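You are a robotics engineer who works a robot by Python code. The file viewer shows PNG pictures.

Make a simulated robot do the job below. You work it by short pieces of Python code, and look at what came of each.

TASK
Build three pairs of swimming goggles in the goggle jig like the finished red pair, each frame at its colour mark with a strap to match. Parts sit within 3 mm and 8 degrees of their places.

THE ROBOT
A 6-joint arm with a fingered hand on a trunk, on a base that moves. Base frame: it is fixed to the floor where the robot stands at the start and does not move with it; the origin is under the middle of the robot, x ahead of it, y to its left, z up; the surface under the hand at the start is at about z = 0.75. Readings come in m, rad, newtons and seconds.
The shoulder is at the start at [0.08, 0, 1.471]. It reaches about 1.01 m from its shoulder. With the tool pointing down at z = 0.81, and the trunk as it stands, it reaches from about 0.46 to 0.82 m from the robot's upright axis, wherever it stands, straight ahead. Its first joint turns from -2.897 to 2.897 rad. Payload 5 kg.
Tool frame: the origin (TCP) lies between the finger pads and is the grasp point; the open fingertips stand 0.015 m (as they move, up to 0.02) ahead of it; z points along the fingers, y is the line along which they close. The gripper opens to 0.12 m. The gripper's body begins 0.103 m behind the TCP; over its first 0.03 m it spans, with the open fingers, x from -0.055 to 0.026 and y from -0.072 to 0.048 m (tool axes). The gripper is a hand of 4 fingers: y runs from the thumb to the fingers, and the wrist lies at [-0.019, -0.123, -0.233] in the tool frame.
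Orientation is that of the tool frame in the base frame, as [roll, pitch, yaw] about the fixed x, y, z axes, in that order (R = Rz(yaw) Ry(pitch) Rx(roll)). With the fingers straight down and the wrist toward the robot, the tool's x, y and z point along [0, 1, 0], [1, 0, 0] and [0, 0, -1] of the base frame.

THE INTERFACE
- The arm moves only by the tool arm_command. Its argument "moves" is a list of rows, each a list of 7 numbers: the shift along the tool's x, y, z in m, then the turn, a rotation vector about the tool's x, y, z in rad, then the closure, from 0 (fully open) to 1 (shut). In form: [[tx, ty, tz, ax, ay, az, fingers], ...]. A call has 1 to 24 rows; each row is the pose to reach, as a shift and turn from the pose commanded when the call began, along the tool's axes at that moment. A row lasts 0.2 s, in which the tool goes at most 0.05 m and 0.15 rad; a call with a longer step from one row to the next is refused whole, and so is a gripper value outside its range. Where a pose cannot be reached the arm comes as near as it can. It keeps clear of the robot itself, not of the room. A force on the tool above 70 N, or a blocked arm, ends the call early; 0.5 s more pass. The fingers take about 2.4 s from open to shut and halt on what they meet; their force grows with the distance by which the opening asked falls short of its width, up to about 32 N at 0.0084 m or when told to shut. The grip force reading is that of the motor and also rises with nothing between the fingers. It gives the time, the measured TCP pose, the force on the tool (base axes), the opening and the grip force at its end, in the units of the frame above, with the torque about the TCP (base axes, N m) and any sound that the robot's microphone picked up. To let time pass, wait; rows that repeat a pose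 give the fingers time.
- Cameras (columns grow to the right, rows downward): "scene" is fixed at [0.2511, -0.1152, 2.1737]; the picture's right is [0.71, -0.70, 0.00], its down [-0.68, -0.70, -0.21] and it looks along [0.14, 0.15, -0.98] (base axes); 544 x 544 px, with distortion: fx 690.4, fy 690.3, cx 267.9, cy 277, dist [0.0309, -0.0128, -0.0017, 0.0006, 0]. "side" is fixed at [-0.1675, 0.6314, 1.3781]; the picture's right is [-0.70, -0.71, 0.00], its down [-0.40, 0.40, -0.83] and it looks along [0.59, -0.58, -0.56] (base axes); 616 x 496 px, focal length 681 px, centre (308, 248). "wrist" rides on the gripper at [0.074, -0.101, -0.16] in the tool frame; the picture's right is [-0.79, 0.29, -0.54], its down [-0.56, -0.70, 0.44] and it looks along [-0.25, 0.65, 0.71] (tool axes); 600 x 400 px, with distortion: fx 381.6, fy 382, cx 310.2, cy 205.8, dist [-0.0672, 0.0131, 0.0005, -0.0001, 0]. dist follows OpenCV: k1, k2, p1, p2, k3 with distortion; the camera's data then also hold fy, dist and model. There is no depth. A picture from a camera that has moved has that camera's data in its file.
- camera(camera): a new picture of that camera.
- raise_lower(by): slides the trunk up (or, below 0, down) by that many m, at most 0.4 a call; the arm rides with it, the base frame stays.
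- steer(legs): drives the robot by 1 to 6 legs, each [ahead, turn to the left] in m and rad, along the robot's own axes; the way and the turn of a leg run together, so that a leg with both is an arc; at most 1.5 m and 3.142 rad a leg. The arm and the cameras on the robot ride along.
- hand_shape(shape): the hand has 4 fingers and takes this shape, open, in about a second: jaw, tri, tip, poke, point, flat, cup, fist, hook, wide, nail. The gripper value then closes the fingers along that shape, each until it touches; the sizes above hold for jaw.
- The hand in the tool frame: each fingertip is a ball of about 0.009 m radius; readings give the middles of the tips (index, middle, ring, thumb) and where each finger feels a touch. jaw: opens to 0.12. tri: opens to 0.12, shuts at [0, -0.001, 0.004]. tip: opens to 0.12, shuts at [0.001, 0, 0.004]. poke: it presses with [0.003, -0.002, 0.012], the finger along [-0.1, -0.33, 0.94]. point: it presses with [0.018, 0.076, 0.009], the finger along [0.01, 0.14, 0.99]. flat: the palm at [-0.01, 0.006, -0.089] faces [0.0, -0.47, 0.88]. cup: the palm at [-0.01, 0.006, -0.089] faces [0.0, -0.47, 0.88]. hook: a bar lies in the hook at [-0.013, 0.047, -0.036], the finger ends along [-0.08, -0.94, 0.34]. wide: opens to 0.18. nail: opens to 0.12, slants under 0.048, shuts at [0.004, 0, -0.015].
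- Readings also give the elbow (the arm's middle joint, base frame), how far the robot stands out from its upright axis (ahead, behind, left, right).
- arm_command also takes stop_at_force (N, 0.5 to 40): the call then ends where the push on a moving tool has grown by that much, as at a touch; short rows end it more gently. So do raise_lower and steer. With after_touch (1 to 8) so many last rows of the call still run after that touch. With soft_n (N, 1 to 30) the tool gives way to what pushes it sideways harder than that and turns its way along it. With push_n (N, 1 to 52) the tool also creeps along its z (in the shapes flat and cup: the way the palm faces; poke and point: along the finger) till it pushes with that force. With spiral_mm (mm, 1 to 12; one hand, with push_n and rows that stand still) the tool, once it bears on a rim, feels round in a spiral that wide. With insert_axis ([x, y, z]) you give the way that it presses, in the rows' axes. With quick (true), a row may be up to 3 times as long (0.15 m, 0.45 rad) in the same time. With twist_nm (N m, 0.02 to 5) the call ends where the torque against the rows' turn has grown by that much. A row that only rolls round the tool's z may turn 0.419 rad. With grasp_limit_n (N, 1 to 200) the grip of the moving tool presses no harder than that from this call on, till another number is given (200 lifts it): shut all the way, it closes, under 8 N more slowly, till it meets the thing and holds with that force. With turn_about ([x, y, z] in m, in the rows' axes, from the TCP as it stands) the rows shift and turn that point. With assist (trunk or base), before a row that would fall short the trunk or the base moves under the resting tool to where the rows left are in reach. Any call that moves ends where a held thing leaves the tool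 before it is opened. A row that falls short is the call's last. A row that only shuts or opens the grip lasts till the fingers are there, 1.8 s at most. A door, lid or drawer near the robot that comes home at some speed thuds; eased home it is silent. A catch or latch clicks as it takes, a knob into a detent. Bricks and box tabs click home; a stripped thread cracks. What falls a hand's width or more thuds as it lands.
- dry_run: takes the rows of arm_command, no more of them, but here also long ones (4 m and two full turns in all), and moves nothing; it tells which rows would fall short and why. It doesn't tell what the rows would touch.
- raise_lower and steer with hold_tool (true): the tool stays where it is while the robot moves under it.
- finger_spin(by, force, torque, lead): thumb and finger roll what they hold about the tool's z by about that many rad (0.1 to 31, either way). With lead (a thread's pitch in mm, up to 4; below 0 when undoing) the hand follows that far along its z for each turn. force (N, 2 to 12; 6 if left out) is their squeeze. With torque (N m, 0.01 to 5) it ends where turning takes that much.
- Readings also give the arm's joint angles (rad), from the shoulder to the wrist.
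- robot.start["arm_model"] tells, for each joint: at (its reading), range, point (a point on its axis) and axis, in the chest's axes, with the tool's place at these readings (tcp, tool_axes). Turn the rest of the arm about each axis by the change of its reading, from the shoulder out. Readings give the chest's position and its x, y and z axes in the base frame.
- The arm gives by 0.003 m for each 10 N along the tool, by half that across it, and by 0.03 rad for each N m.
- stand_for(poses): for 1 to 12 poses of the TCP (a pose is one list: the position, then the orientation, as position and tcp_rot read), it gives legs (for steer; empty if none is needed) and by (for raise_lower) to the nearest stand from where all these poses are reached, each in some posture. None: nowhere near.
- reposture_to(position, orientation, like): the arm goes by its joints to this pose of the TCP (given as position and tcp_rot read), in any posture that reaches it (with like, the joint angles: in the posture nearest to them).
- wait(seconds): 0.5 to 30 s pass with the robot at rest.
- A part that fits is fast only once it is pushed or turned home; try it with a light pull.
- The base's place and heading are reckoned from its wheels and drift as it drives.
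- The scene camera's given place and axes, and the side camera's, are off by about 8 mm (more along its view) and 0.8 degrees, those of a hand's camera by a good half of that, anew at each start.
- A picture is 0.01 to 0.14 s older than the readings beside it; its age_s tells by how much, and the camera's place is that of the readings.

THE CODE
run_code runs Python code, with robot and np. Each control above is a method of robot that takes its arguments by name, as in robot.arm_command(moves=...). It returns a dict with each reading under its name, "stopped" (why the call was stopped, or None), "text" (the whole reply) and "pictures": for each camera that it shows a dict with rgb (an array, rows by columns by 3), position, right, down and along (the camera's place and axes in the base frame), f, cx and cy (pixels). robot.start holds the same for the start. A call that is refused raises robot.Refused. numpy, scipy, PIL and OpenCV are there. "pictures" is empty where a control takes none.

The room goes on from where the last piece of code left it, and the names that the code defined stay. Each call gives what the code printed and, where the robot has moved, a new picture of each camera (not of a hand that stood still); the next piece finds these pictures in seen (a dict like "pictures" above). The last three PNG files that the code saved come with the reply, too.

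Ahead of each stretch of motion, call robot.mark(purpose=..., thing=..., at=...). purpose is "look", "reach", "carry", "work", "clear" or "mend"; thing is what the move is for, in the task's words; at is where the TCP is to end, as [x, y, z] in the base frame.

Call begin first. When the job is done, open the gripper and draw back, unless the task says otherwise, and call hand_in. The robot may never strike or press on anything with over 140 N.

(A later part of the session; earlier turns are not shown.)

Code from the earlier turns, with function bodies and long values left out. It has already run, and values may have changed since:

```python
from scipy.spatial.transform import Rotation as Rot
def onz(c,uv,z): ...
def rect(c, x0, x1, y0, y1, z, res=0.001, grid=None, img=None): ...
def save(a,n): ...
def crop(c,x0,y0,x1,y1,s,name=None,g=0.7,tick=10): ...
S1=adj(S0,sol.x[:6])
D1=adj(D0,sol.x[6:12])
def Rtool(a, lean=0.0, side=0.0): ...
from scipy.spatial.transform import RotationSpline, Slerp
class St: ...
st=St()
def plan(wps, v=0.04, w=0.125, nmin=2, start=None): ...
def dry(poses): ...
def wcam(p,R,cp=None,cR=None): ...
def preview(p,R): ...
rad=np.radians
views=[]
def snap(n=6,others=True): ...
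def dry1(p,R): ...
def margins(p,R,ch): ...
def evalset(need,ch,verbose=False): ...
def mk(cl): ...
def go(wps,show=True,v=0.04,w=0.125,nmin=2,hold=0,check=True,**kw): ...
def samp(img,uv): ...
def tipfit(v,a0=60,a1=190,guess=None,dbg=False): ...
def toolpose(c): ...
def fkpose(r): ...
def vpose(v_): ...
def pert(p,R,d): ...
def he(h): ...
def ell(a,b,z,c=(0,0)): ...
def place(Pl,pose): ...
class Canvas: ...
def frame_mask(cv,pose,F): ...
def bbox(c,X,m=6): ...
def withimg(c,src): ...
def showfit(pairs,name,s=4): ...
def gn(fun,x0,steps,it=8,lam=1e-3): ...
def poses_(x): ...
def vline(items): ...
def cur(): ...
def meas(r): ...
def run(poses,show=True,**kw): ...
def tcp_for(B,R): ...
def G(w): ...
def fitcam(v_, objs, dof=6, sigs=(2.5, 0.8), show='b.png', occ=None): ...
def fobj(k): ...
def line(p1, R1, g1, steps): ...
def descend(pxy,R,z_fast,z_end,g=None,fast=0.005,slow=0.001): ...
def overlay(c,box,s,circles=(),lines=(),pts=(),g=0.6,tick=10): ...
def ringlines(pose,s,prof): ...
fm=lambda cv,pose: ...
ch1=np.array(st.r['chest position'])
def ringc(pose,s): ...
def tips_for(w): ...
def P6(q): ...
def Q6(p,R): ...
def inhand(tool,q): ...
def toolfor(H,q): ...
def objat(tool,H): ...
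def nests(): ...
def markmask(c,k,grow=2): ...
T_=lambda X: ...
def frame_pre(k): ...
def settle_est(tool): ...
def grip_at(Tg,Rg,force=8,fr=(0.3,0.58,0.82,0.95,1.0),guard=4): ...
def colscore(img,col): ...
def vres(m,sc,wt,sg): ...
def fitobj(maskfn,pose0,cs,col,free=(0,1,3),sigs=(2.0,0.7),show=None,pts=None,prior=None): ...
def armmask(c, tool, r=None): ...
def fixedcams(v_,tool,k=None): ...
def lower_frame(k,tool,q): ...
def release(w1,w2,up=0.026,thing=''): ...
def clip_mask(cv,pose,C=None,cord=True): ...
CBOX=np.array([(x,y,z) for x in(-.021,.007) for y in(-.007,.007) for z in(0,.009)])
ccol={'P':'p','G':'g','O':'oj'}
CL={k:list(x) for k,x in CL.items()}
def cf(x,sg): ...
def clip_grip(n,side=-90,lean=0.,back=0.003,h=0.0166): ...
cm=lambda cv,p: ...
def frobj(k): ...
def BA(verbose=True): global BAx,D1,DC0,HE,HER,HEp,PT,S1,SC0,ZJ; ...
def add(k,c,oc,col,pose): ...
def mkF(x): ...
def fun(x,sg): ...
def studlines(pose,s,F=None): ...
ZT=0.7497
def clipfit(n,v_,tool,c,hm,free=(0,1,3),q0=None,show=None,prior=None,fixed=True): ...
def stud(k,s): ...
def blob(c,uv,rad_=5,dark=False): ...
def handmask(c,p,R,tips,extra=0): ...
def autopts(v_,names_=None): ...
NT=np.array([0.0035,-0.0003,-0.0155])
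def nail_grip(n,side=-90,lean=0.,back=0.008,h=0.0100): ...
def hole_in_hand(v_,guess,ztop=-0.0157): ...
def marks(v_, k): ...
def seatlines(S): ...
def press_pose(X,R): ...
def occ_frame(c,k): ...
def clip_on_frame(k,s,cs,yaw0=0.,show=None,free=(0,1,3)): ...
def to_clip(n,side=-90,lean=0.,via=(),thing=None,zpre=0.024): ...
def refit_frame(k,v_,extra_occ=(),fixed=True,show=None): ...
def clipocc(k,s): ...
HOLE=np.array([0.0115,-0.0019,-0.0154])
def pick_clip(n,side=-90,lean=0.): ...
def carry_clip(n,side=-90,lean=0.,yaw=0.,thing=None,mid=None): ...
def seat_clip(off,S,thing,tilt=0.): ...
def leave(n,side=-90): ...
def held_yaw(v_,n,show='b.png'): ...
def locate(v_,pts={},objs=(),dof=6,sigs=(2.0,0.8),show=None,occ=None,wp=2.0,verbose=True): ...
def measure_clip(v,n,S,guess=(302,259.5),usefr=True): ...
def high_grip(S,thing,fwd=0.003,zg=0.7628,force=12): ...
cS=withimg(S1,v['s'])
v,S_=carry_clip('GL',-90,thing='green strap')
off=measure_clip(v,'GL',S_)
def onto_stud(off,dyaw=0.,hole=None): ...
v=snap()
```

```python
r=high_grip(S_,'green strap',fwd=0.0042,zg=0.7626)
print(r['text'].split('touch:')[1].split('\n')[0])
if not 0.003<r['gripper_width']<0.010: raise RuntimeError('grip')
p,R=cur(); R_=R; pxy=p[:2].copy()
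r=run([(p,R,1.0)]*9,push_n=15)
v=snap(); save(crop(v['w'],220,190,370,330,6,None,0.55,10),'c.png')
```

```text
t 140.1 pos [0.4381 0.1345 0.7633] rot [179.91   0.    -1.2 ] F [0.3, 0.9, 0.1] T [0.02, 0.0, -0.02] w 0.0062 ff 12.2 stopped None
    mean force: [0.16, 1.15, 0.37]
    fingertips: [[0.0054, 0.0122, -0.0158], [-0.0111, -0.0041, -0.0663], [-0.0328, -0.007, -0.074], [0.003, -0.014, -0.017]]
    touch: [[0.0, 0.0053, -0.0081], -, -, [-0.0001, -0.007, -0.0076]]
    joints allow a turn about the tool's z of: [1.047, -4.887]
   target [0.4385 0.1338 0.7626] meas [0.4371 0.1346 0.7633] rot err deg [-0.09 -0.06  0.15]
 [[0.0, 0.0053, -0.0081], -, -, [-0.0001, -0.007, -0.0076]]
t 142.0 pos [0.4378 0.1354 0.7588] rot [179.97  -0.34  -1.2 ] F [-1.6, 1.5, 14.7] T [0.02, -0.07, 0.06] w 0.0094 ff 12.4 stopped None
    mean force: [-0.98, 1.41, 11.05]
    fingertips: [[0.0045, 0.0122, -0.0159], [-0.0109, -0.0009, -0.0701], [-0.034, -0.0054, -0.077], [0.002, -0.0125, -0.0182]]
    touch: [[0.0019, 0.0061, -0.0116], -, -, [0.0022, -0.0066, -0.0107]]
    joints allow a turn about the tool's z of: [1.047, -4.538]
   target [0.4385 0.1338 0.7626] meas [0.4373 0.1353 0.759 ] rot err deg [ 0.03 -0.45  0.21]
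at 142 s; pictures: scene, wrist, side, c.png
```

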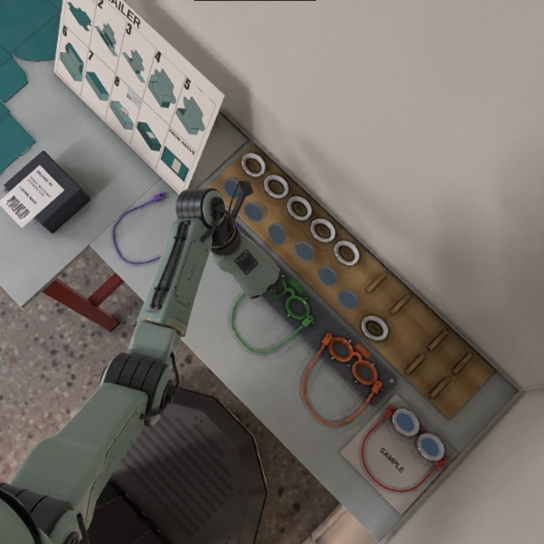

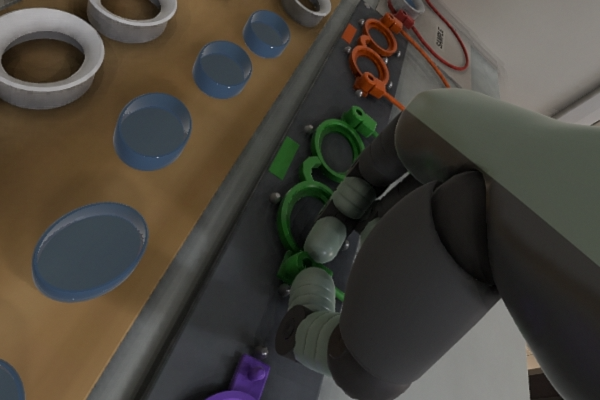

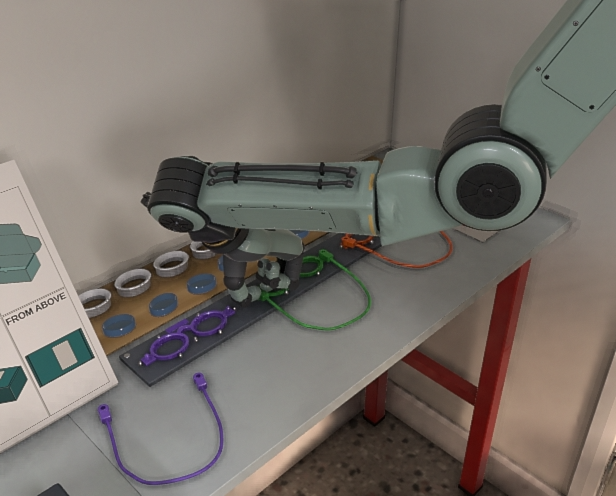

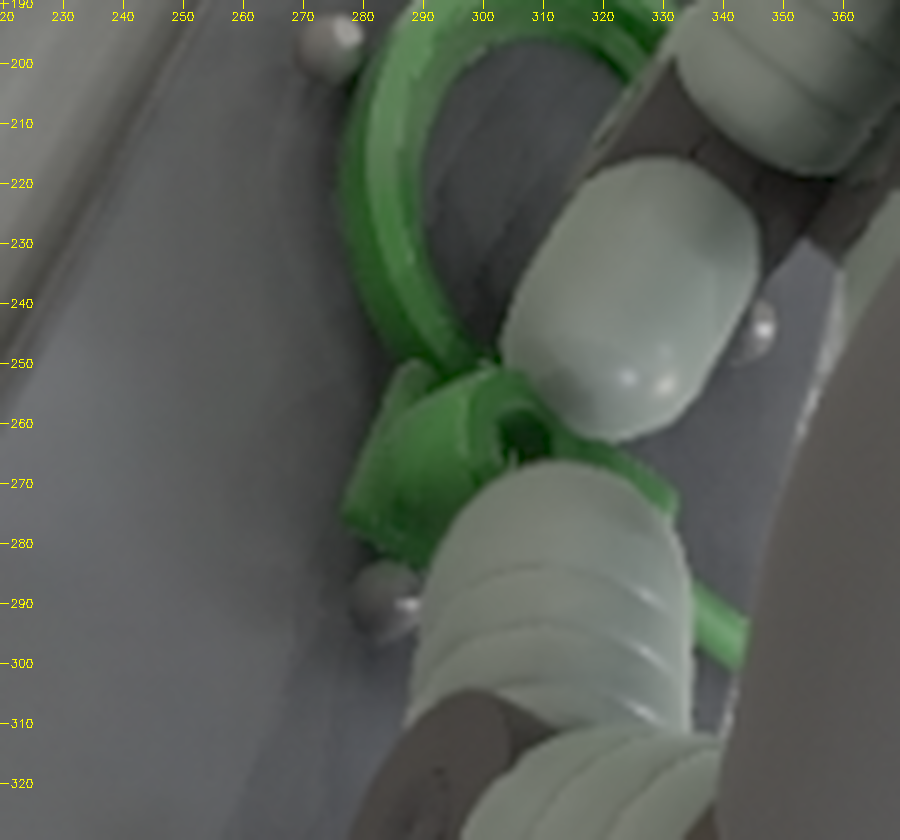

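```python
st.est=(np.r_[pxy,0.7590-0.0078],R_); p,R=cur(); ph=np.r_[pxy[0]+0.0005,pxy[1]+0.0008,0.7628]
robot.mark(purpose='work',thing='green strap',at=list(ph-[0,0,0.004]))
r=run([(p+[0,0,0.005],R,G(0.0135)),(p*.2+ph*.8,R,G(0.0135)),(ph,R,G(0.0135)),(ph,R,1.0),(ph,R,1.0)],grasp_limit_n=24)
st.est=(ph,R)
v=snap(); save(crop(v['w'],220,190,370,330,6,None,0.55,10),'c.png')
```

```text
t 144.0 pos [0.4369 0.1354 0.7643] rot [179.97  -0.06  -1.2 ] F [0.8, 0.5, 1.1] T [-0.01, -0.03, -0.03] w 0.0043 ff 24.0 stopped None
    mean force: [0.16, -0.1, 1.45]
    fingertips: [[0.0073, 0.0117, -0.0141], [-0.0114, -0.0046, -0.0657], [-0.0332, -0.0081, -0.0731], [0.0028, -0.0124, -0.0166]]
    touch: [[0.0045, 0.0061, -0.0064], -, -, [0.0051, -0.0064, -0.0071]]
    joints allow a turn about the tool's z of: [1.047, -4.887]
   target [0.439  0.1346 0.7628] meas [0.4367 0.1358 0.7643] rot err deg [-0.06 -0.08  0.14]
at 144 s; pictures: scene, wrist, side, c.png
```

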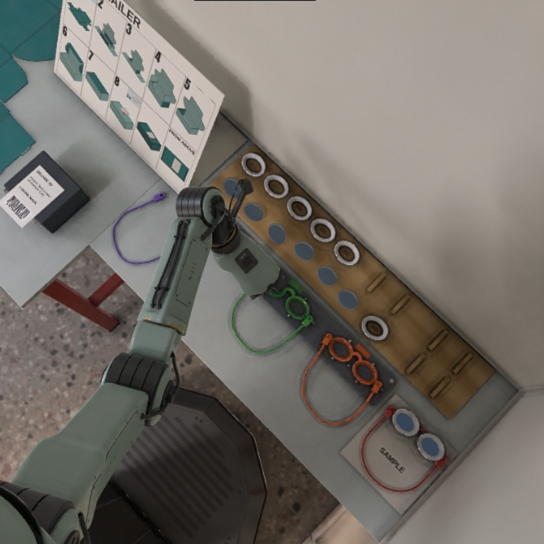

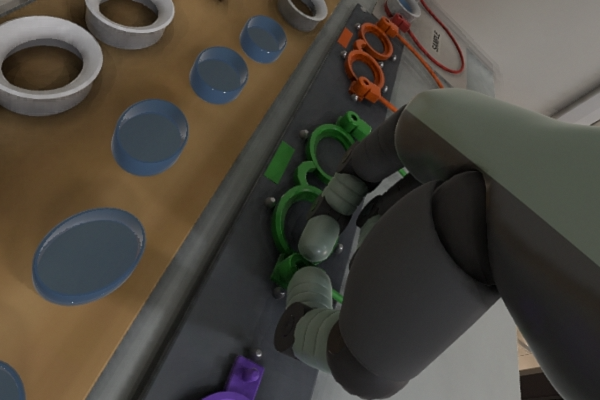

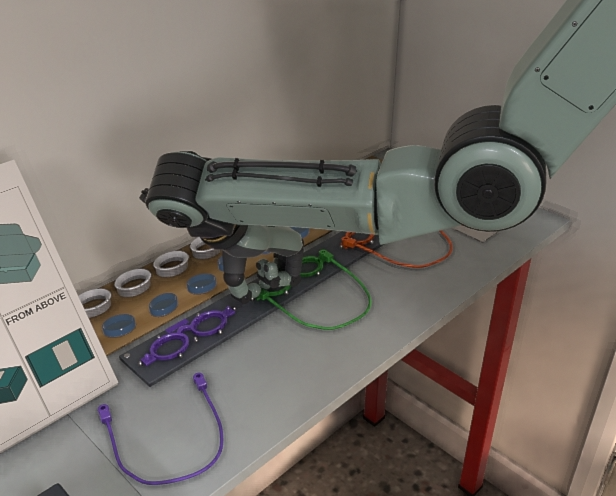

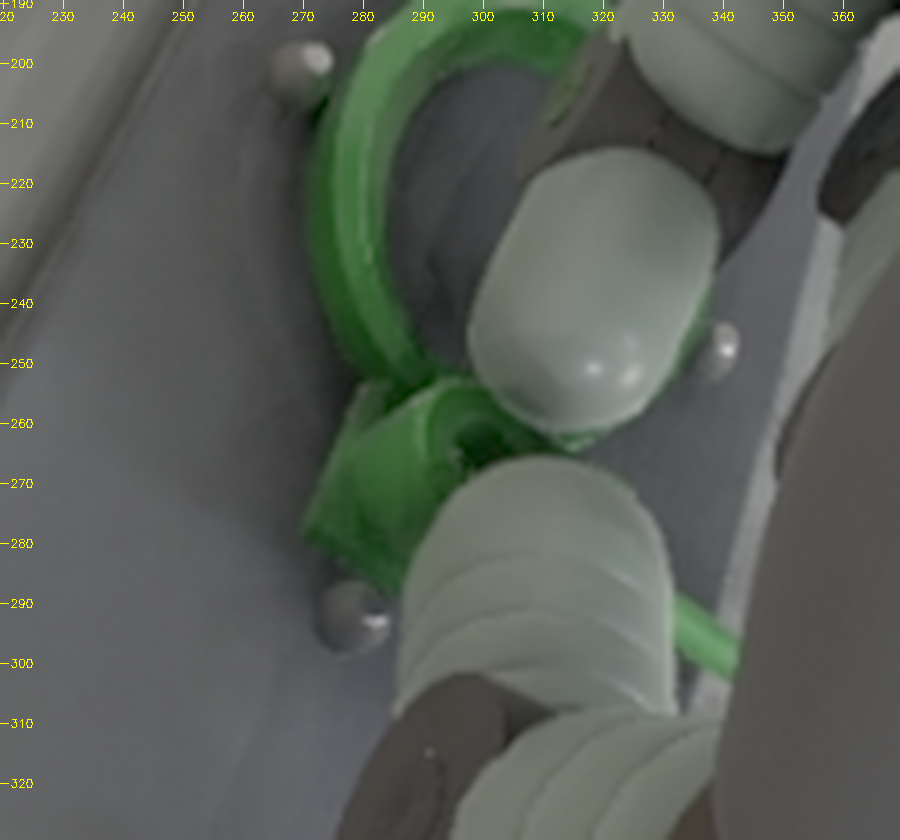

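```python
p,R=cur(); R_=R; pxy=p[:2].copy()
r=run([(p,R,1.0)]*9,push_n=15)
v=snap(); save(crop(v['w'],220,190,370,330,6,None,0.55,10),'c.png')
```

```text
t 145.9 pos [0.438  0.1349 0.7615] rot [179.79  -0.29  -1.26] F [-1.6, 0.4, 15.3] T [-0.04, -0.05, 0.04] w 0.0053 ff 23.8 stopped None
    mean force: [-1.26, 1.45, 12.55]
    fingertips: [[0.0073, 0.0117, -0.0141], [-0.0105, -0.003, -0.0695], [-0.0329, -0.0049, -0.0779], [0.0028, -0.0124, -0.0166]]
    touch: [[0.0021, 0.0057, -0.0062], -, -, [0.0029, -0.0053, -0.0071]]
    joints allow a turn about the tool's z of: [1.047, -4.538]
    heard: snap
   target [0.439  0.1346 0.7628] meas [0.4378 0.1355 0.7617] rot err deg [-0.15 -0.34  0.13]
at 146 s; pictures: scene, wrist, side, c.png
```

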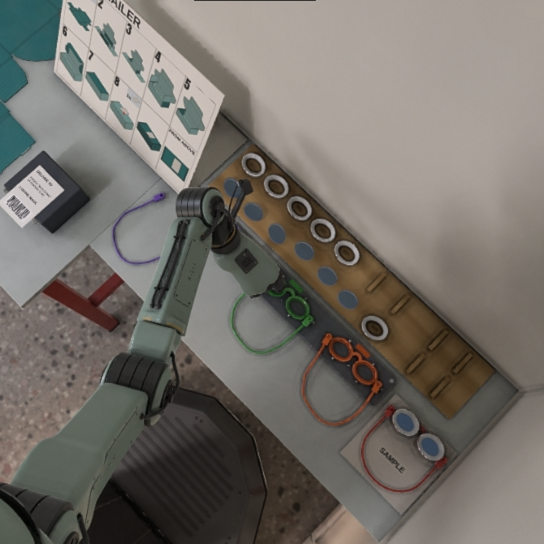

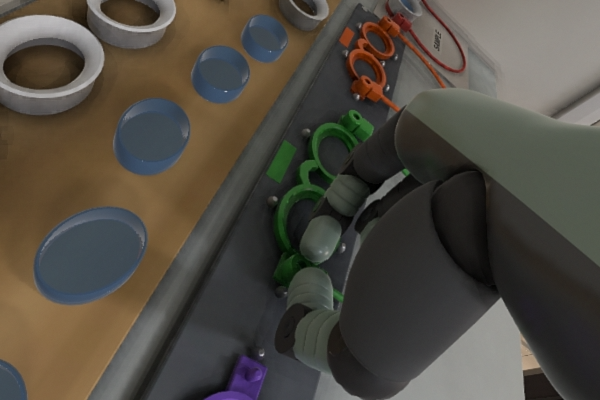

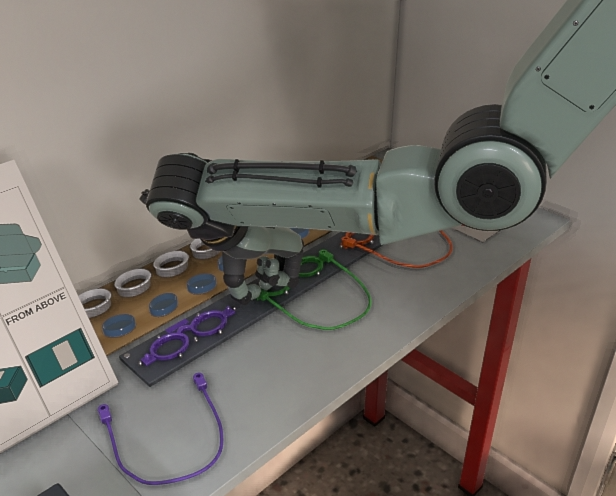

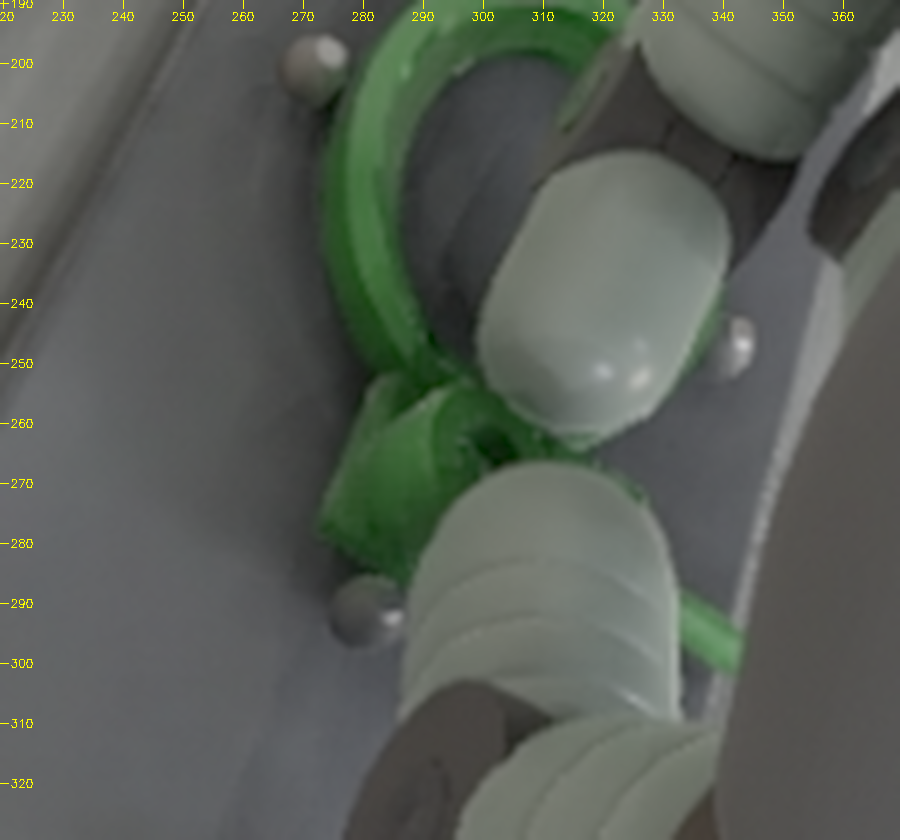

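```python
print([ (j['range']) for j in robot.start['arm_model']['joints']] if 'joints' in robot.start['arm_model'] else robot.start['arm_model'])
cD=withimg(D1,v['d']); cS=withimg(S1,v['s'])
for n in ['PR','PL']:
    q=fitobj(cm,np.r_[CL[n][:2],ZT,CL[n][3]],[(cD,None)],ccol['P'],pts=np.r_[CBOX,[[-.03,0,0]]],prior=[.005,.005,.005,.3,1,1]); print(n,q[:2],np.degrees(q[3]))
Tg,Rg=nail_grip('PR',-90); print(Tg,margins(Tg,Rg,ch1)); print(margins(Tg+[0,0,.024],Rg,ch1))
for s in (-1,1):
    S=stud('p',s); Rp=Rtool(rad(-90)); Tp=S+[0,0,0.0095]-Rp@HOLE; print(Tp,margins(Tp,Rp,ch1),margins(Tp+[0,0,.014],Rp,ch1))
```

```text
{'at': [-0.91926, 0.5435, 0.0, 1.52926, -0.49969, -1.6352, 0.77336], 'range': [[-2.86234, 2.86234], [-1.15192, 2.16421], [0.0, 0.0], [0.03491, 2.56563], [-2.86234, 2.86234], [-2.00713, 2.00713], [-3.00197, 3.00197]], 'point': [[0.0799, -0.0002, 0.1051], [0.0799, -0.0002, 0.0001], [0.1182, 0.05, -0.1045], [0.2277, 0.1936, -0.3283], [0.2968, 0.2842, -0.3099], [0.4196, 0.4453, -0.1987], [0.4617, 0.4453, -0.2546]], 'axis': [[0.0001, 0.0002, -1.0], [0.7952, -0.6064, 0.0], [0.0, 0.0, 0.0], [0.7952, -0.6064, 0.0], [0.5315, 0.697, 0.4813], [0.5581, -0.7156, 0.42], [0.6017, 0.0004, -0.7988]], 'slides': [False, False, False, False, False, False, False], 'tcp': [0.5425, 0.4648, -0.4317], 'tool_axes': [[-0.0002, 1.0, 0.0004], [1.0, 0.0002, -0.0002], [-0.0002, 0.0004, -1.0]]}
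PR [0.3748 0.2972] -19.16894957877672
PL [0.4132 0.4112] -18.15200609161389
[0.3652 0.3001 0.7442] (np.float64(1.6617133930657028e-08), array([-0.7984,  0.7348,  0.    ,  0.3855, -0.2638, -1.7131,  2.7409]))
(np.float64(3.085871889169338e-10), array([-0.7984,  0.6444,  0.    ,  0.6414, -0.2737, -1.8727,  2.6959]))
[0.4362 0.188  0.7533] (np.float64(4.1489846194190063e-10), array([-0.613 ,  0.4568,  0.    ,  0.9263, -0.5253, -1.7633,  2.1825])) (np.float64(7.277837365924526e-11), array([-0.613 ,  0.4432,  0.    ,  0.9912, -0.531 , -1.8076,  2.1561]))
[0.4349 0.3239 0.7533] (np.float64(0.01658965699221076), array([-0.7904,  0.8512,  0.    ,  0.2083, -0.4357, -1.5178,  2.482 ])) (np.float64(0.010383225055350472), array([-0.7912,  0.8675,  0.    ,  0.2083, -0.4358, -1.546 ,  2.4753]))
at 146 s; pictures: none, as the robot has not moved
```

```python
st.est=(np.array([0.4378,0.1352,0.7617-0.008]),R_); p,R=cur()
Tg,Rg=nail_grip('PR',-90)
sl=Slerp([0,1],Rot.from_matrix([R,Rg]))
via=[(p+[0,0,0.010],R,G(0.013)),(p+[0,0,0.020],R,G(0.018)),(np.r_[0.6*p[:2]+0.4*Tg[:2],0.778],sl(0.4).as_matrix(),G(0.024))]
v=to_clip('PR',-90,via=via,thing='purple strap',zpre=0.022)
cS=withimg(S1,v['s'])
for k,s in [('g',-1),('g',1)]:
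    q=clip_on_frame(k,s,[(cS,None)],free=(3,)); print(k,s,np.degrees(q[3]))
```

```text
t 148.2 pos [0.364  0.2992 0.7674] rot [179.68  -0.11 -18.96] F [-0.2, -1.2, -0.2] T [0.04, 0.03, 0.0] w 0.0231 ff 0.1 stopped None
    fingertips: [[0.0037, 0.021, -0.0141], [-0.0106, -0.0048, -0.0559], [-0.0328, -0.0086, -0.0647], [0.0023, -0.0217, -0.0159]]
    joints allow a turn about the tool's z of: [0.349, -5.236]
   target [0.3652 0.3001 0.7662] meas [0.364  0.3001 0.767 ] rot err deg [-0.27 -0.1  -0.09]
{'pL': (116.24, 325.68), 'pTL': (86.15, 206.42), 'pTR': (129.49, 100.16), 'pBL': (197.64, 238.46), 'pN': (187.03, 174.82), 'pBR': (218.68, 137.1), 'pR': (192.38, 66.85), 'gBL': (244.14, 18.75)}
locate d [ 0.0004 -0.001   0.0008] tool [0.3646 0.2995 0.7675] pt res [[-0.2, -0.5], [0.3, 0.2], [0.2, -0.2], [-0.7, 0.4], [0.2, 1.0], [-0.3, -0.4], [0.4, -0.4], [0.5, -2.4]]
clip [0.3762 0.297 ] -17.551580087633674 moved [0.     0.0003]
g -1 -2.1322810013214264
g 1 4.080539228612172
at 148 s; pictures: scene, wrist, side, b.png
```

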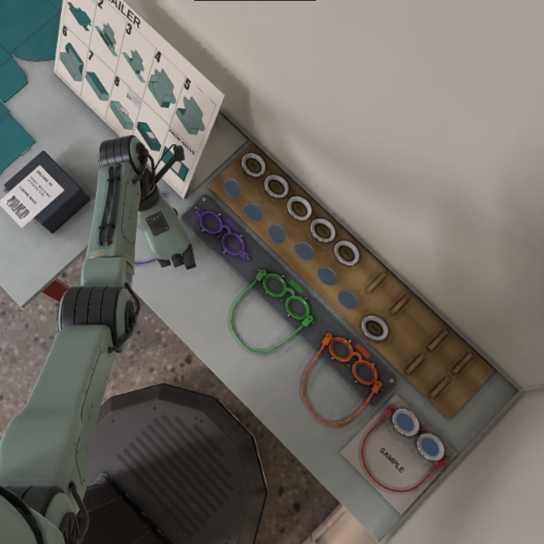

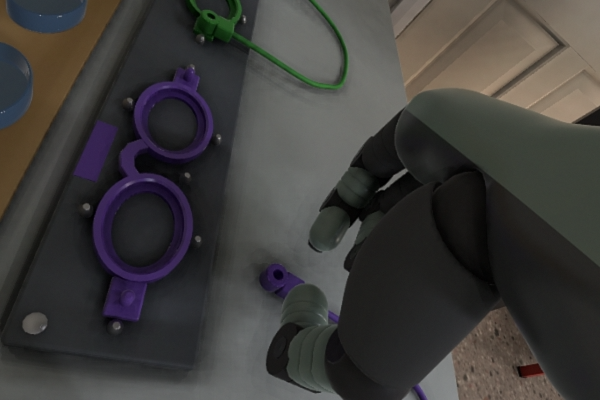

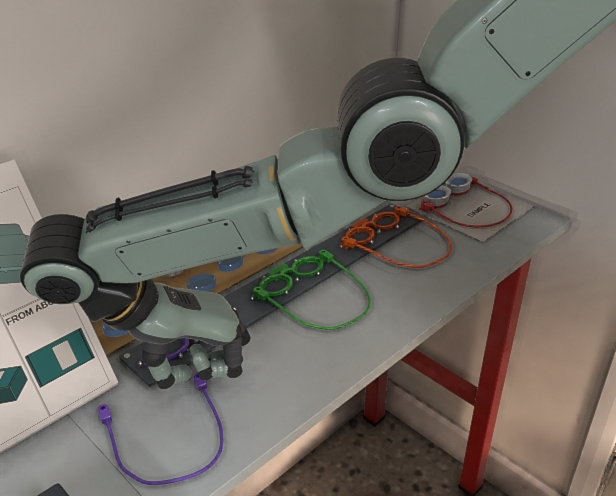

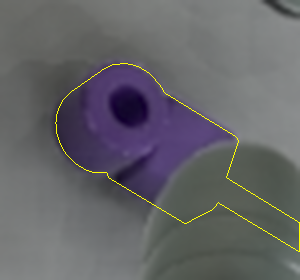

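```python
pick_clip('PR',-90)
v,S_=carry_clip('PR',-90,thing='purple strap')
off=measure_clip(v,'PR',S_)
hy=held_yaw(v,'PR')
```

```text
t 151.0 pos [0.3656 0.3007 0.745 ] rot [179.85   0.   -17.7 ] F [0.5, 0.0, 0.5] T [-0.02, 0.02, 0.02] w 0.0234 ff 0.0 stopped stopped in row 11: the force on the tool changed by as much as was asked; the commanded pose now lies on the row's line, as far along as the tool got
    fingertips: [[0.0039, 0.0213, -0.0153], [-0.0106, -0.0048, -0.0559], [-0.0328, -0.0086, -0.0647], [0.0023, -0.0217, -0.0159]]
    touch: [[0.0089, 0.0158, -0.0054], -, -, -]
    joints allow a turn about the tool's z of: [0.0, -4.712]
    stopped in row 11: the force on the tool changed by as much as was asked; the commanded pose now lies on the row's line, as far along as the tool got
   target [0.3651 0.3002 0.7412] meas [0.3655 0.3002 0.7452] rot err deg [-0.19 -0.02 -0.18]
t 153.0 pos [0.3651 0.2996 0.7442] rot [179.85   0.   -17.76] F [-0.9, -0.1, 3.4] T [-0.04, -0.02, 0.0] w 0.0069 ff 8.1 stopped None
    mean force: [-0.57, -1.22, 3.26]
    fingertips: [[0.0041, 0.0109, -0.0149], [-0.0105, -0.0039, -0.0676], [-0.0329, -0.0071, -0.0752], [0.0035, -0.0155, -0.0175]]
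    touch: [[0.0045, 0.0044, -0.0117], -, -, [0.0026, -0.008, -0.0165]]
    joints allow a turn about the tool's z of: [0.0, -4.712]
   target [0.3651 0.3002 0.7452] meas [0.3647 0.3001 0.744 ] rot err deg [-0.19 -0.05 -0.22]
t 155.2 pos [0.4351 0.1888 0.7667] rot [179.91   0.11   0.52] F [-0.6, -0.2, -0.4] T [0.01, -0.02, 0.01] w 0.0059 ff 7.7 stopped None
    fingertips: [[0.005, 0.0112, -0.0137], [-0.0108, -0.003, -0.0702], [-0.0329, -0.0041, -0.077], [0.0035, -0.0155, -0.0175]]
    touch: [[0.0041, 0.0038, -0.0143], -, -, [0.0023, -0.0075, -0.0164]]
    joints allow a turn about the tool's z of: [0.873, -4.363]
   target [0.4362 0.1878 0.7668] meas [0.4352 0.1879 0.7676] rot err deg [-0.11  0.04 -0.07]
locate d [ 0.001  -0.0005 -0.0005 -0.0004 -0.     -0.0027] tool [0.4364 0.1871 0.7673] pt res [[0.3, 0.1], [0.3, 0.7], [0.7, 0.3]]
['pTR', 'gTL', 'gTR'] [301.0544 260.5522] [ 0.0118 -0.0024 -0.0154] offset [ 0.0006 -0.0002  0.0234]
held clip yaw 0.952424735282623
at 155 s; pictures: scene, wrist, side, a.png, b.png
```

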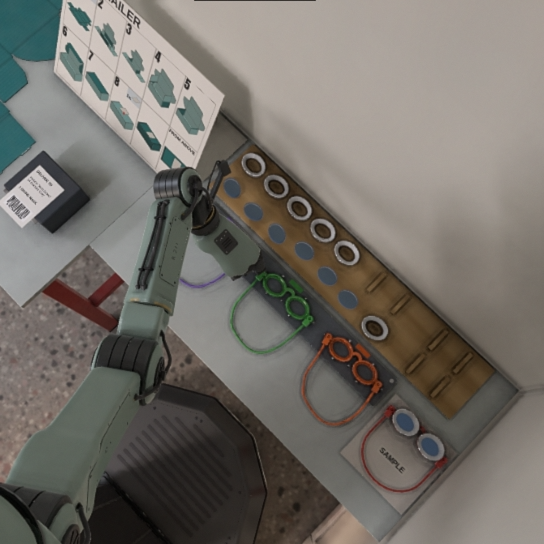

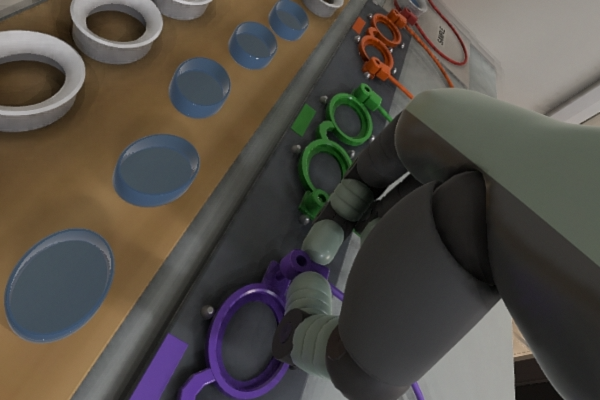

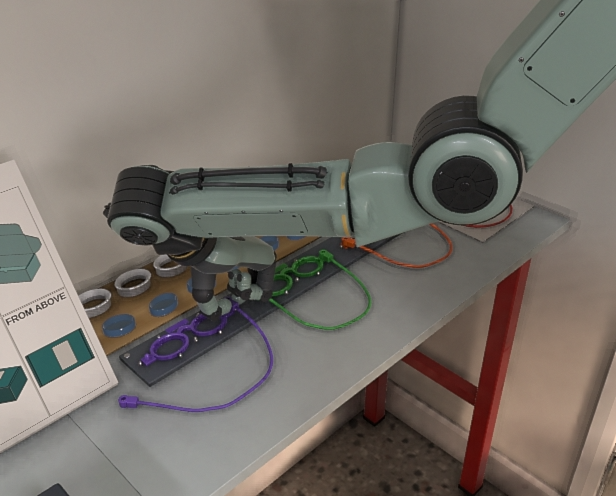

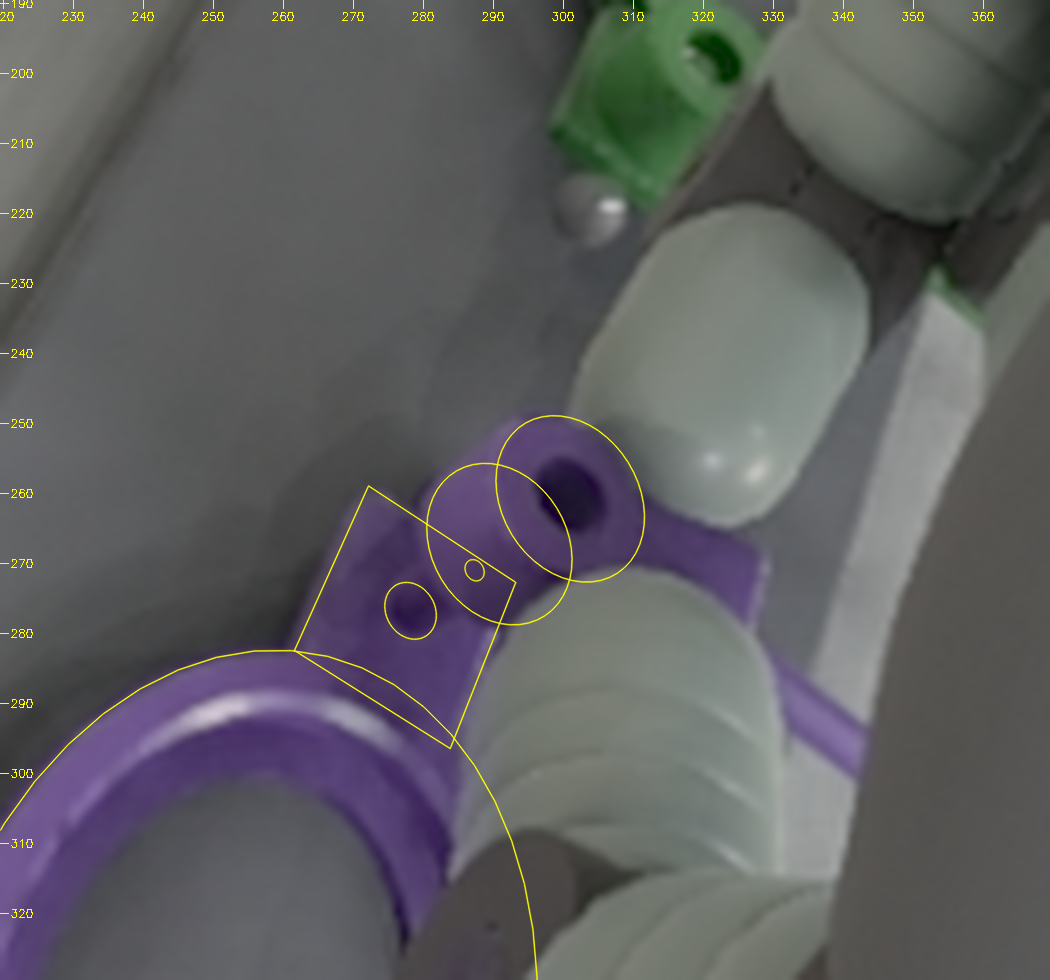

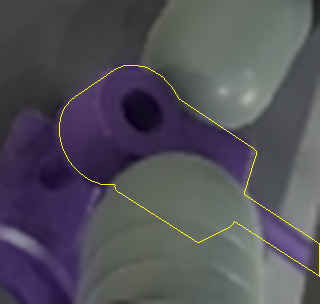

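```python
onto_stud(off,rad(-1.0))
r=high_grip(S_,'purple strap',fwd=0.0036,zg=0.7632,force=22)
if not 0.0025<r['gripper_width']<0.010: raise RuntimeError('grip')
p,R=cur(); R_=R; pxy=p[:2].copy()
r=run([(p,R,1.0)]*9,push_n=15)
v=snap(); save(crop(v['w'],220,190,370,330,6,None,0.55,10),'c.png')
```

```text
t 158.2 pos [0.4352 0.1878 0.7569] rot [179.74   0.    -0.4 ] F [0.6, 0.9, 1.2] T [0.0, -0.04, 0.01] w 0.006 ff 8.4 stopped stopped in row 10: the force on the tool changed by as much as was asked; the commanded pose now lies on the row's line, as far along as the tool got
    fingertips: [[0.005, 0.0097, -0.0146], [-0.0108, -0.003, -0.0702], [-0.0329, -0.0041, -0.077], [0.0035, -0.0155, -0.0175]]
    touch: [[0.0037, 0.0046, -0.0143], -, -, [0.0028, -0.0084, -0.0154]]
    joints allow a turn about the tool's z of: [0.698, -4.189]
    stopped in row 10: the force on the tool changed by as much as was asked; the commanded pose now lies on the row's line, as far along as the tool got
   target [0.4358 0.1875 0.7556] meas [0.4351 0.1886 0.7575] rot err deg [-0.17 -0.05  0.13]
ended 0.0042 above the seat
t 161.2 pos [0.4389 0.1881 0.7641] rot [179.68   0.    -0.4 ] F [0.3, -0.8, 1.3] T [0.02, -0.02, -0.03] w 0.0036 ff 21.4 stopped None
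    mean force: [-0.81, 0.17, 0.8]
    fingertips: [[0.0045, 0.0104, -0.0137], [-0.0114, -0.0042, -0.065], [-0.0336, -0.0077, -0.0739], [0.0005, -0.015, -0.0167]]
    touch: [[0.0005, 0.0051, -0.0072], -, -, [-0.0033, -0.008, -0.0069]]
    joints allow a turn about the tool's z of: [0.698, -4.363]
   target [0.4394 0.1875 0.7632] meas [0.4387 0.1885 0.7643] rot err deg [-0.24 -0.03  0.1 ]
t 163.2 pos [0.4389 0.1894 0.7618] rot [179.79  -0.23  -0.46] F [-2.1, -0.9, 13.6] T [0.04, -0.01, -0.03] w 0.0052 ff 21.7 stopped None
    mean force: [-2.39, -1.06, 12.73]
    fingertips: [[0.0051, 0.0116, -0.0145], [-0.012, -0.002, -0.069], [-0.0337, -0.0044, -0.0786], [0.0012, -0.0155, -0.0166]]
    touch: [[-0.0005, 0.0044, -0.0061], -, -, [-0.002, -0.0073, -0.0074]]
    joints allow a turn about the tool's z of: [0.524, -4.189]
    heard: snap
   target [0.4394 0.1875 0.7632] meas [0.4389 0.1888 0.7622] rot err deg [-0.13 -0.22  0.08]
at 163 s; pictures: scene, wrist, side, c.png
```

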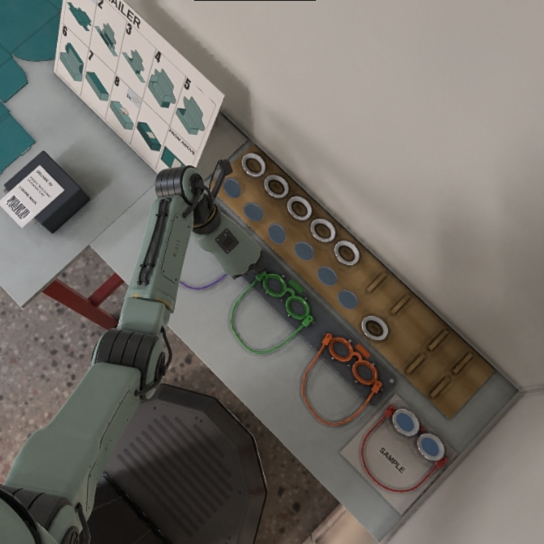

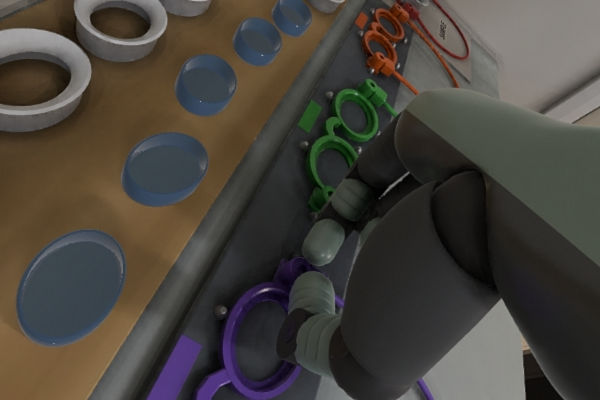

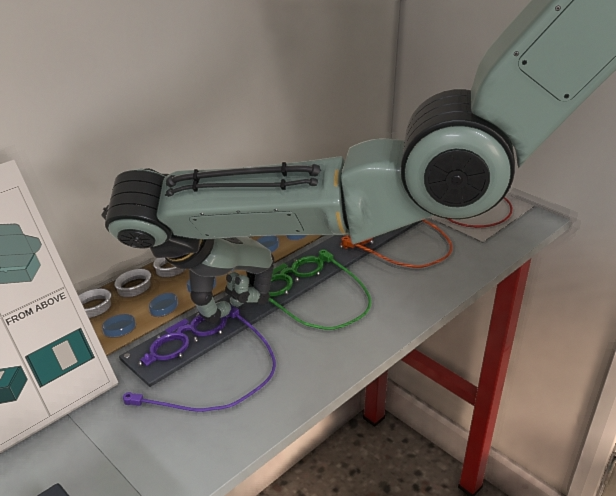

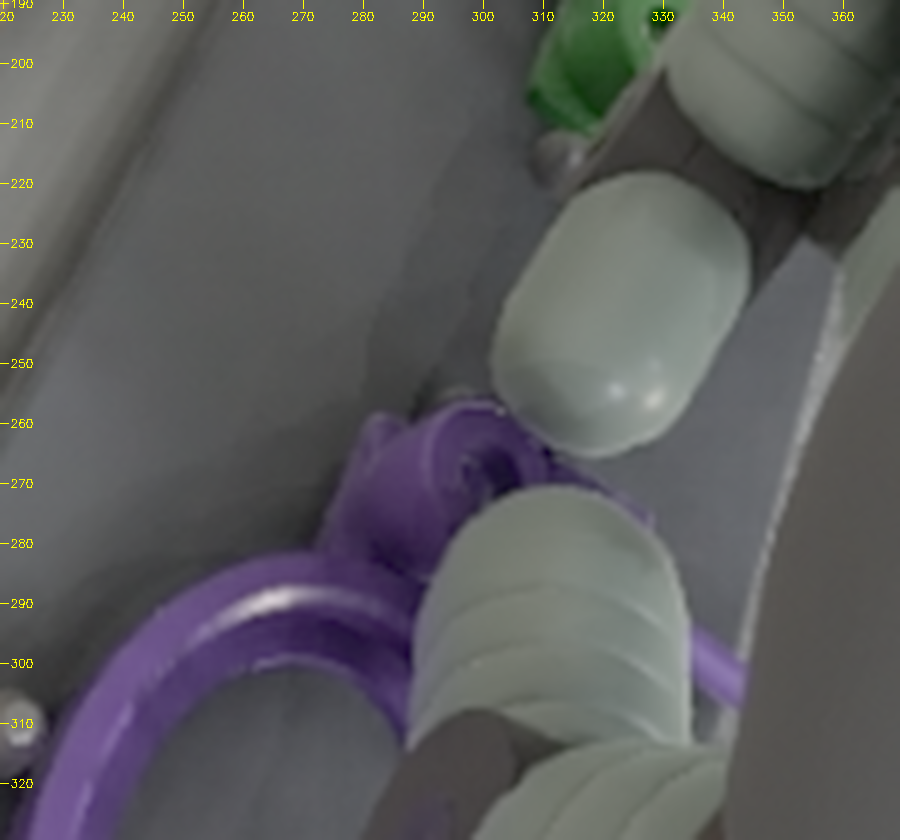

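```python
cD=withimg(D1,v['d'])
save(crop(cD,110,380,170,420,14,None,0.6,10),'a.png')
X=onz(cD,np.array([[127.5,396.]]),ZT+.0095)[0]; print(X)
q=fitobj(cm,np.r_[X[:2],ZT,rad(33)],[(cD,None)],ccol['P'],pts=np.r_[CBOX,[[-.04,0,0]]],show='b.png',prior=[.005,.005,.005,.3,1,1]); print(q[:2],np.degrees(q[3]))
CL['PL']=list(q[:4])
for side in (-90,90):
  for dz in (0,-0.02,-0.04):
    ch=np.array(ch1)+[0,0,dz]
    Tg,Rg=nail_grip('PL',side); S=stud('p',1); Rp=Rtool(rad(side)); hole=HOLE if side<0 else np.array([NT[0]-0.008,HOLE[1],HOLE[2]]); Tp=S+[0,0,0.0095]-Rp@hole
    print(side,dz)
    for T_,R__ in ((Tg,Rg),(Tg+[0,0,.022],Rg),(Tp,Rp),(Tp+[0,0,.014],Rp)):
        e,qq=margins(T_,R__,ch); print('   ',T_,round(e,4),qq.round(2))
```

```text
[0.4087 0.3794 0.7592]
[0.4092 0.3786] 36.36974656297546
-90 0
    [0.4002 0.3715 0.7442] 0.0 [-0.94  0.59  0.    0.66 -0.61 -1.49  2.  ]
    [0.4002 0.3715 0.7662] 0.0 [-0.94  0.55  0.    0.8  -0.61 -1.58  1.94]
    [0.4349 0.3239 0.7533] 0.0166 [-0.79  0.85  0.    0.21 -0.44 -1.52  2.48]
    [0.4349 0.3239 0.7673] 0.0104 [-0.79  0.87  0.    0.21 -0.44 -1.55  2.48]
-90 -0.02
    [0.4002 0.3715 0.7442] 0.0 [-0.94  0.55  0.    0.79 -0.61 -1.57  1.94]
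    [0.4002 0.3715 0.7662] 0.0 [-0.94  0.53  0.    0.91 -0.61 -1.64  1.9 ]
    [0.4349 0.3239 0.7533] 0.0078 [-0.79  0.87  0.    0.21 -0.44 -1.56  2.47]
    [0.4349 0.3239 0.7673] 0.0018 [-0.79  0.89  0.    0.21 -0.44 -1.59  2.47]
-90 -0.04
    [0.4002 0.3715 0.7442] 0.0 [-0.94  0.53  0.    0.9  -0.61 -1.63  1.9 ]
    [0.4002 0.3715 0.7662] 0.0 [-0.94  0.51  0.    0.99 -0.62 -1.7   1.85]
    [0.4349 0.3239 0.7533] 0.0 [-0.79  0.85  0.    0.31 -0.44 -1.65  2.44]
    [0.4349 0.3239 0.7673] 0.0 [-0.79  0.78  0.    0.51 -0.44 -1.76  2.39]
90 0
    [0.4054 0.3761 0.7442] 0.2414 [-0.43  0.59  0.    0.04  1.54 -0.82  3.  ]
    [0.4054 0.3761 0.7662] 0.2509 [-0.41  0.61  0.    0.04  1.51 -0.87  3.  ]
    [0.4419 0.3277 0.7533] 0.0 [-0.4   0.41  0.    1.    0.64 -1.2  -1.34]
    [0.4419 0.3277 0.7673] 0.0 [-0.4   0.4   0.    1.06  0.63 -1.24 -1.31]
90 -0.02
    [0.4054 0.3761 0.7442] 0.25 [-0.41  0.61  0.    0.04  1.51 -0.86  3.  ]
    [0.4054 0.3761 0.7662] 0.26 [-0.39  0.63  0.    0.04  1.48 -0.92  3.  ]
    [0.4419 0.3277 0.7533] 0.0 [-0.4   0.4   0.    1.08  0.62 -1.26 -1.3 ]
    [0.4419 0.3277 0.7673] 0.0 [-0.4   0.39  0.    1.14  0.61 -1.3  -1.27]
90 -0.04
    [0.4054 0.3761 0.7442] 0.2591 [-0.39  0.62  0.    0.04  1.48 -0.91  3.  ]
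    [0.4054 0.3761 0.7662] 0.2694 [-0.37  0.64  0.    0.04  1.45 -0.97  3.  ]
    [0.4419 0.3277 0.7533] 0.0 [-0.4   0.39  0.    1.16  0.61 -1.31 -1.26]
    [0.4419 0.3277 0.7673] 0.0 [-0.4   0.38  0.    1.21  0.6  -1.35 -1.24]
at 163 s; pictures: a.png, b.png
```

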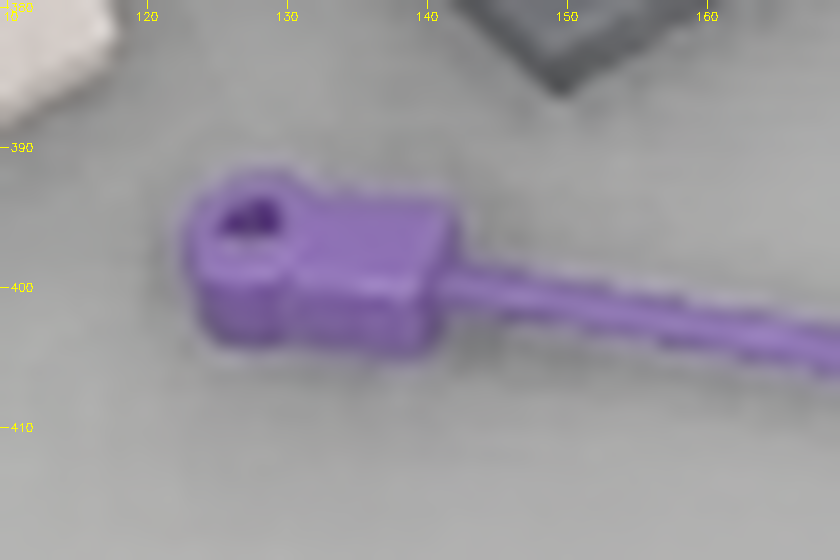

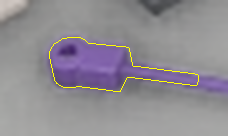

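```python
def toolgrid(v_,cam,box,s=8):
    c=withimg(D1,v_['d']) if cam=='d' else withimg(S1,v_['s'])
    tool=v_.get('tool',vpose(v_))
    T=lambda X:tool[0]+np.array(X)@tool[1].T
    L=[T([(-.045,0,z),(-.045,.06,z),(.015,.06,z),(.015,0,z)]) for z in (-0.006,)]
    o=overlay(c,box,s,circles=[(T(t),0.009) for t in v_['tips']],lines=L,g=0.55)
    return o
for i in range(len(views)-8,len(views)): print(i,views[i]['p'],np.degrees(np.arctan2(views[i]['R'][1,1],views[i]['R'][0,1])).round(0), 'tool' in views[i])
save(toolgrid(views[-3],'d',(140,290,260,400)),'a.png')
save(toolgrid(views[-1],'d',(170,240,290,340)),'b.png')
print(PT)
```

```text
42 [0.4353 0.133  0.7669] -90.0 True
43 [0.4343 0.1338 0.7574] -91.0 False
44 [0.4373 0.1353 0.759 ] -91.0 False
45 [0.439  0.1346 0.7628] -91.0 False
46 [0.4378 0.1355 0.7617] -91.0 False
47 [0.3647 0.3001 0.7665] -109.0 True
48 [0.4358 0.1879 0.7672] -89.0 True
49 [0.4389 0.1888 0.7622] -90.0 False
{'card1': array([ 0.4608, -0.2282,  0.7513]), 'card2': array([ 0.2991, -0.2283,  0.7505]), 'gBL': array([0.422 , 0.1008, 0.7611]), 'gBR': array([0.4218, 0.0348, 0.7611]), 'gL': array([0.4467, 0.1467, 0.7612]), 'gN': array([0.4335, 0.0679, 0.7611]), 'gR': array([ 0.4464, -0.0109,  0.7611]), 'gTL': array([0.4714, 0.101 , 0.7611]), 'gTR': array([0.4711, 0.035 , 0.7611]), 'hGL': array([0.3741, 0.1633, 0.7591]), 'hGR': array([0.3687, 0.0432, 0.7592]), 'hOL': array([ 0.3796, -0.0658,  0.7592]), 'hOR': array([ 0.3647, -0.1846,  0.7596]), 'hPL': array([0.4155, 0.41  , 0.7574]), 'hPR': array([0.3763, 0.2964, 0.759 ]), 'mG': array([0.4766, 0.0679, 0.7562]), 'mG1': array([0.4814, 0.0851, 0.7562]), 'mG2': array([0.4815, 0.0508, 0.7562]), 'mG3': array([0.4718, 0.0507, 0.7562]), 'mG4': array([0.4716, 0.0849, 0.7562]), 'mO': array([ 0.4765, -0.1221,  0.7562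]), 'mO1': array([ 0.4814, -0.105 ,  0.7562]), 'mO2': array([ 0.4815, -0.1392,  0.7562]), 'mO3': array([ 0.4719, -0.1392,  0.7563]), 'mO4': array([ 0.4714, -0.1051,  0.7562]), 'mP': array([0.4769, 0.2577, 0.7562]), 'mP1': array([0.4817, 0.2748, 0.7562]), 'mP2': array([0.4818, 0.2407, 0.7562]), 'mP3': array([0.4721, 0.2405, 0.7562]), 'mP4': array([0.4719, 0.2746, 0.7562]), 'oBL': array([ 0.4219, -0.0891,  0.7611]), 'oBR': array([ 0.4217, -0.1551,  0.7611]), 'oL': array([ 0.4464, -0.043 ,  0.7612]), 'oN': array([ 0.4334, -0.122 ,  0.7611]), 'oR': array([ 0.4465, -0.2011,  0.7611]), 'oTL': array([ 0.4713, -0.089 ,  0.7611]), 'oTR': array([ 0.4713, -0.1552,  0.7611]), 'pBL': array([0.4221, 0.2909, 0.7611]), 'pBR': array([0.422 , 0.2249, 0.7611]), 'pL': array([0.4468, 0.3368, 0.7611]), 'pN': array([0.4335, 0.258 , 0.7611]), 'pR': array([0.4466, 0.1793, 0.7611]), 'pTL': array([0.4716, 0.2908, 0.7611]), 'pTR': array([0.4717, 0.2247, 0.7611]), 'scrL': array([0.4734, 0.3398, 0.7576]), 'scrR': array([ 0.4736, -0.2042,  0.757 ]), 'signBot': array([0.444 , 0.3728, 0.7513]), 'signTop': array([0.594 , 0.3723, 1.0134]), 'tray1': array([ 0.4996, -0.3358,  0.7514])}
at 163 s; pictures: a.png, b.png
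```

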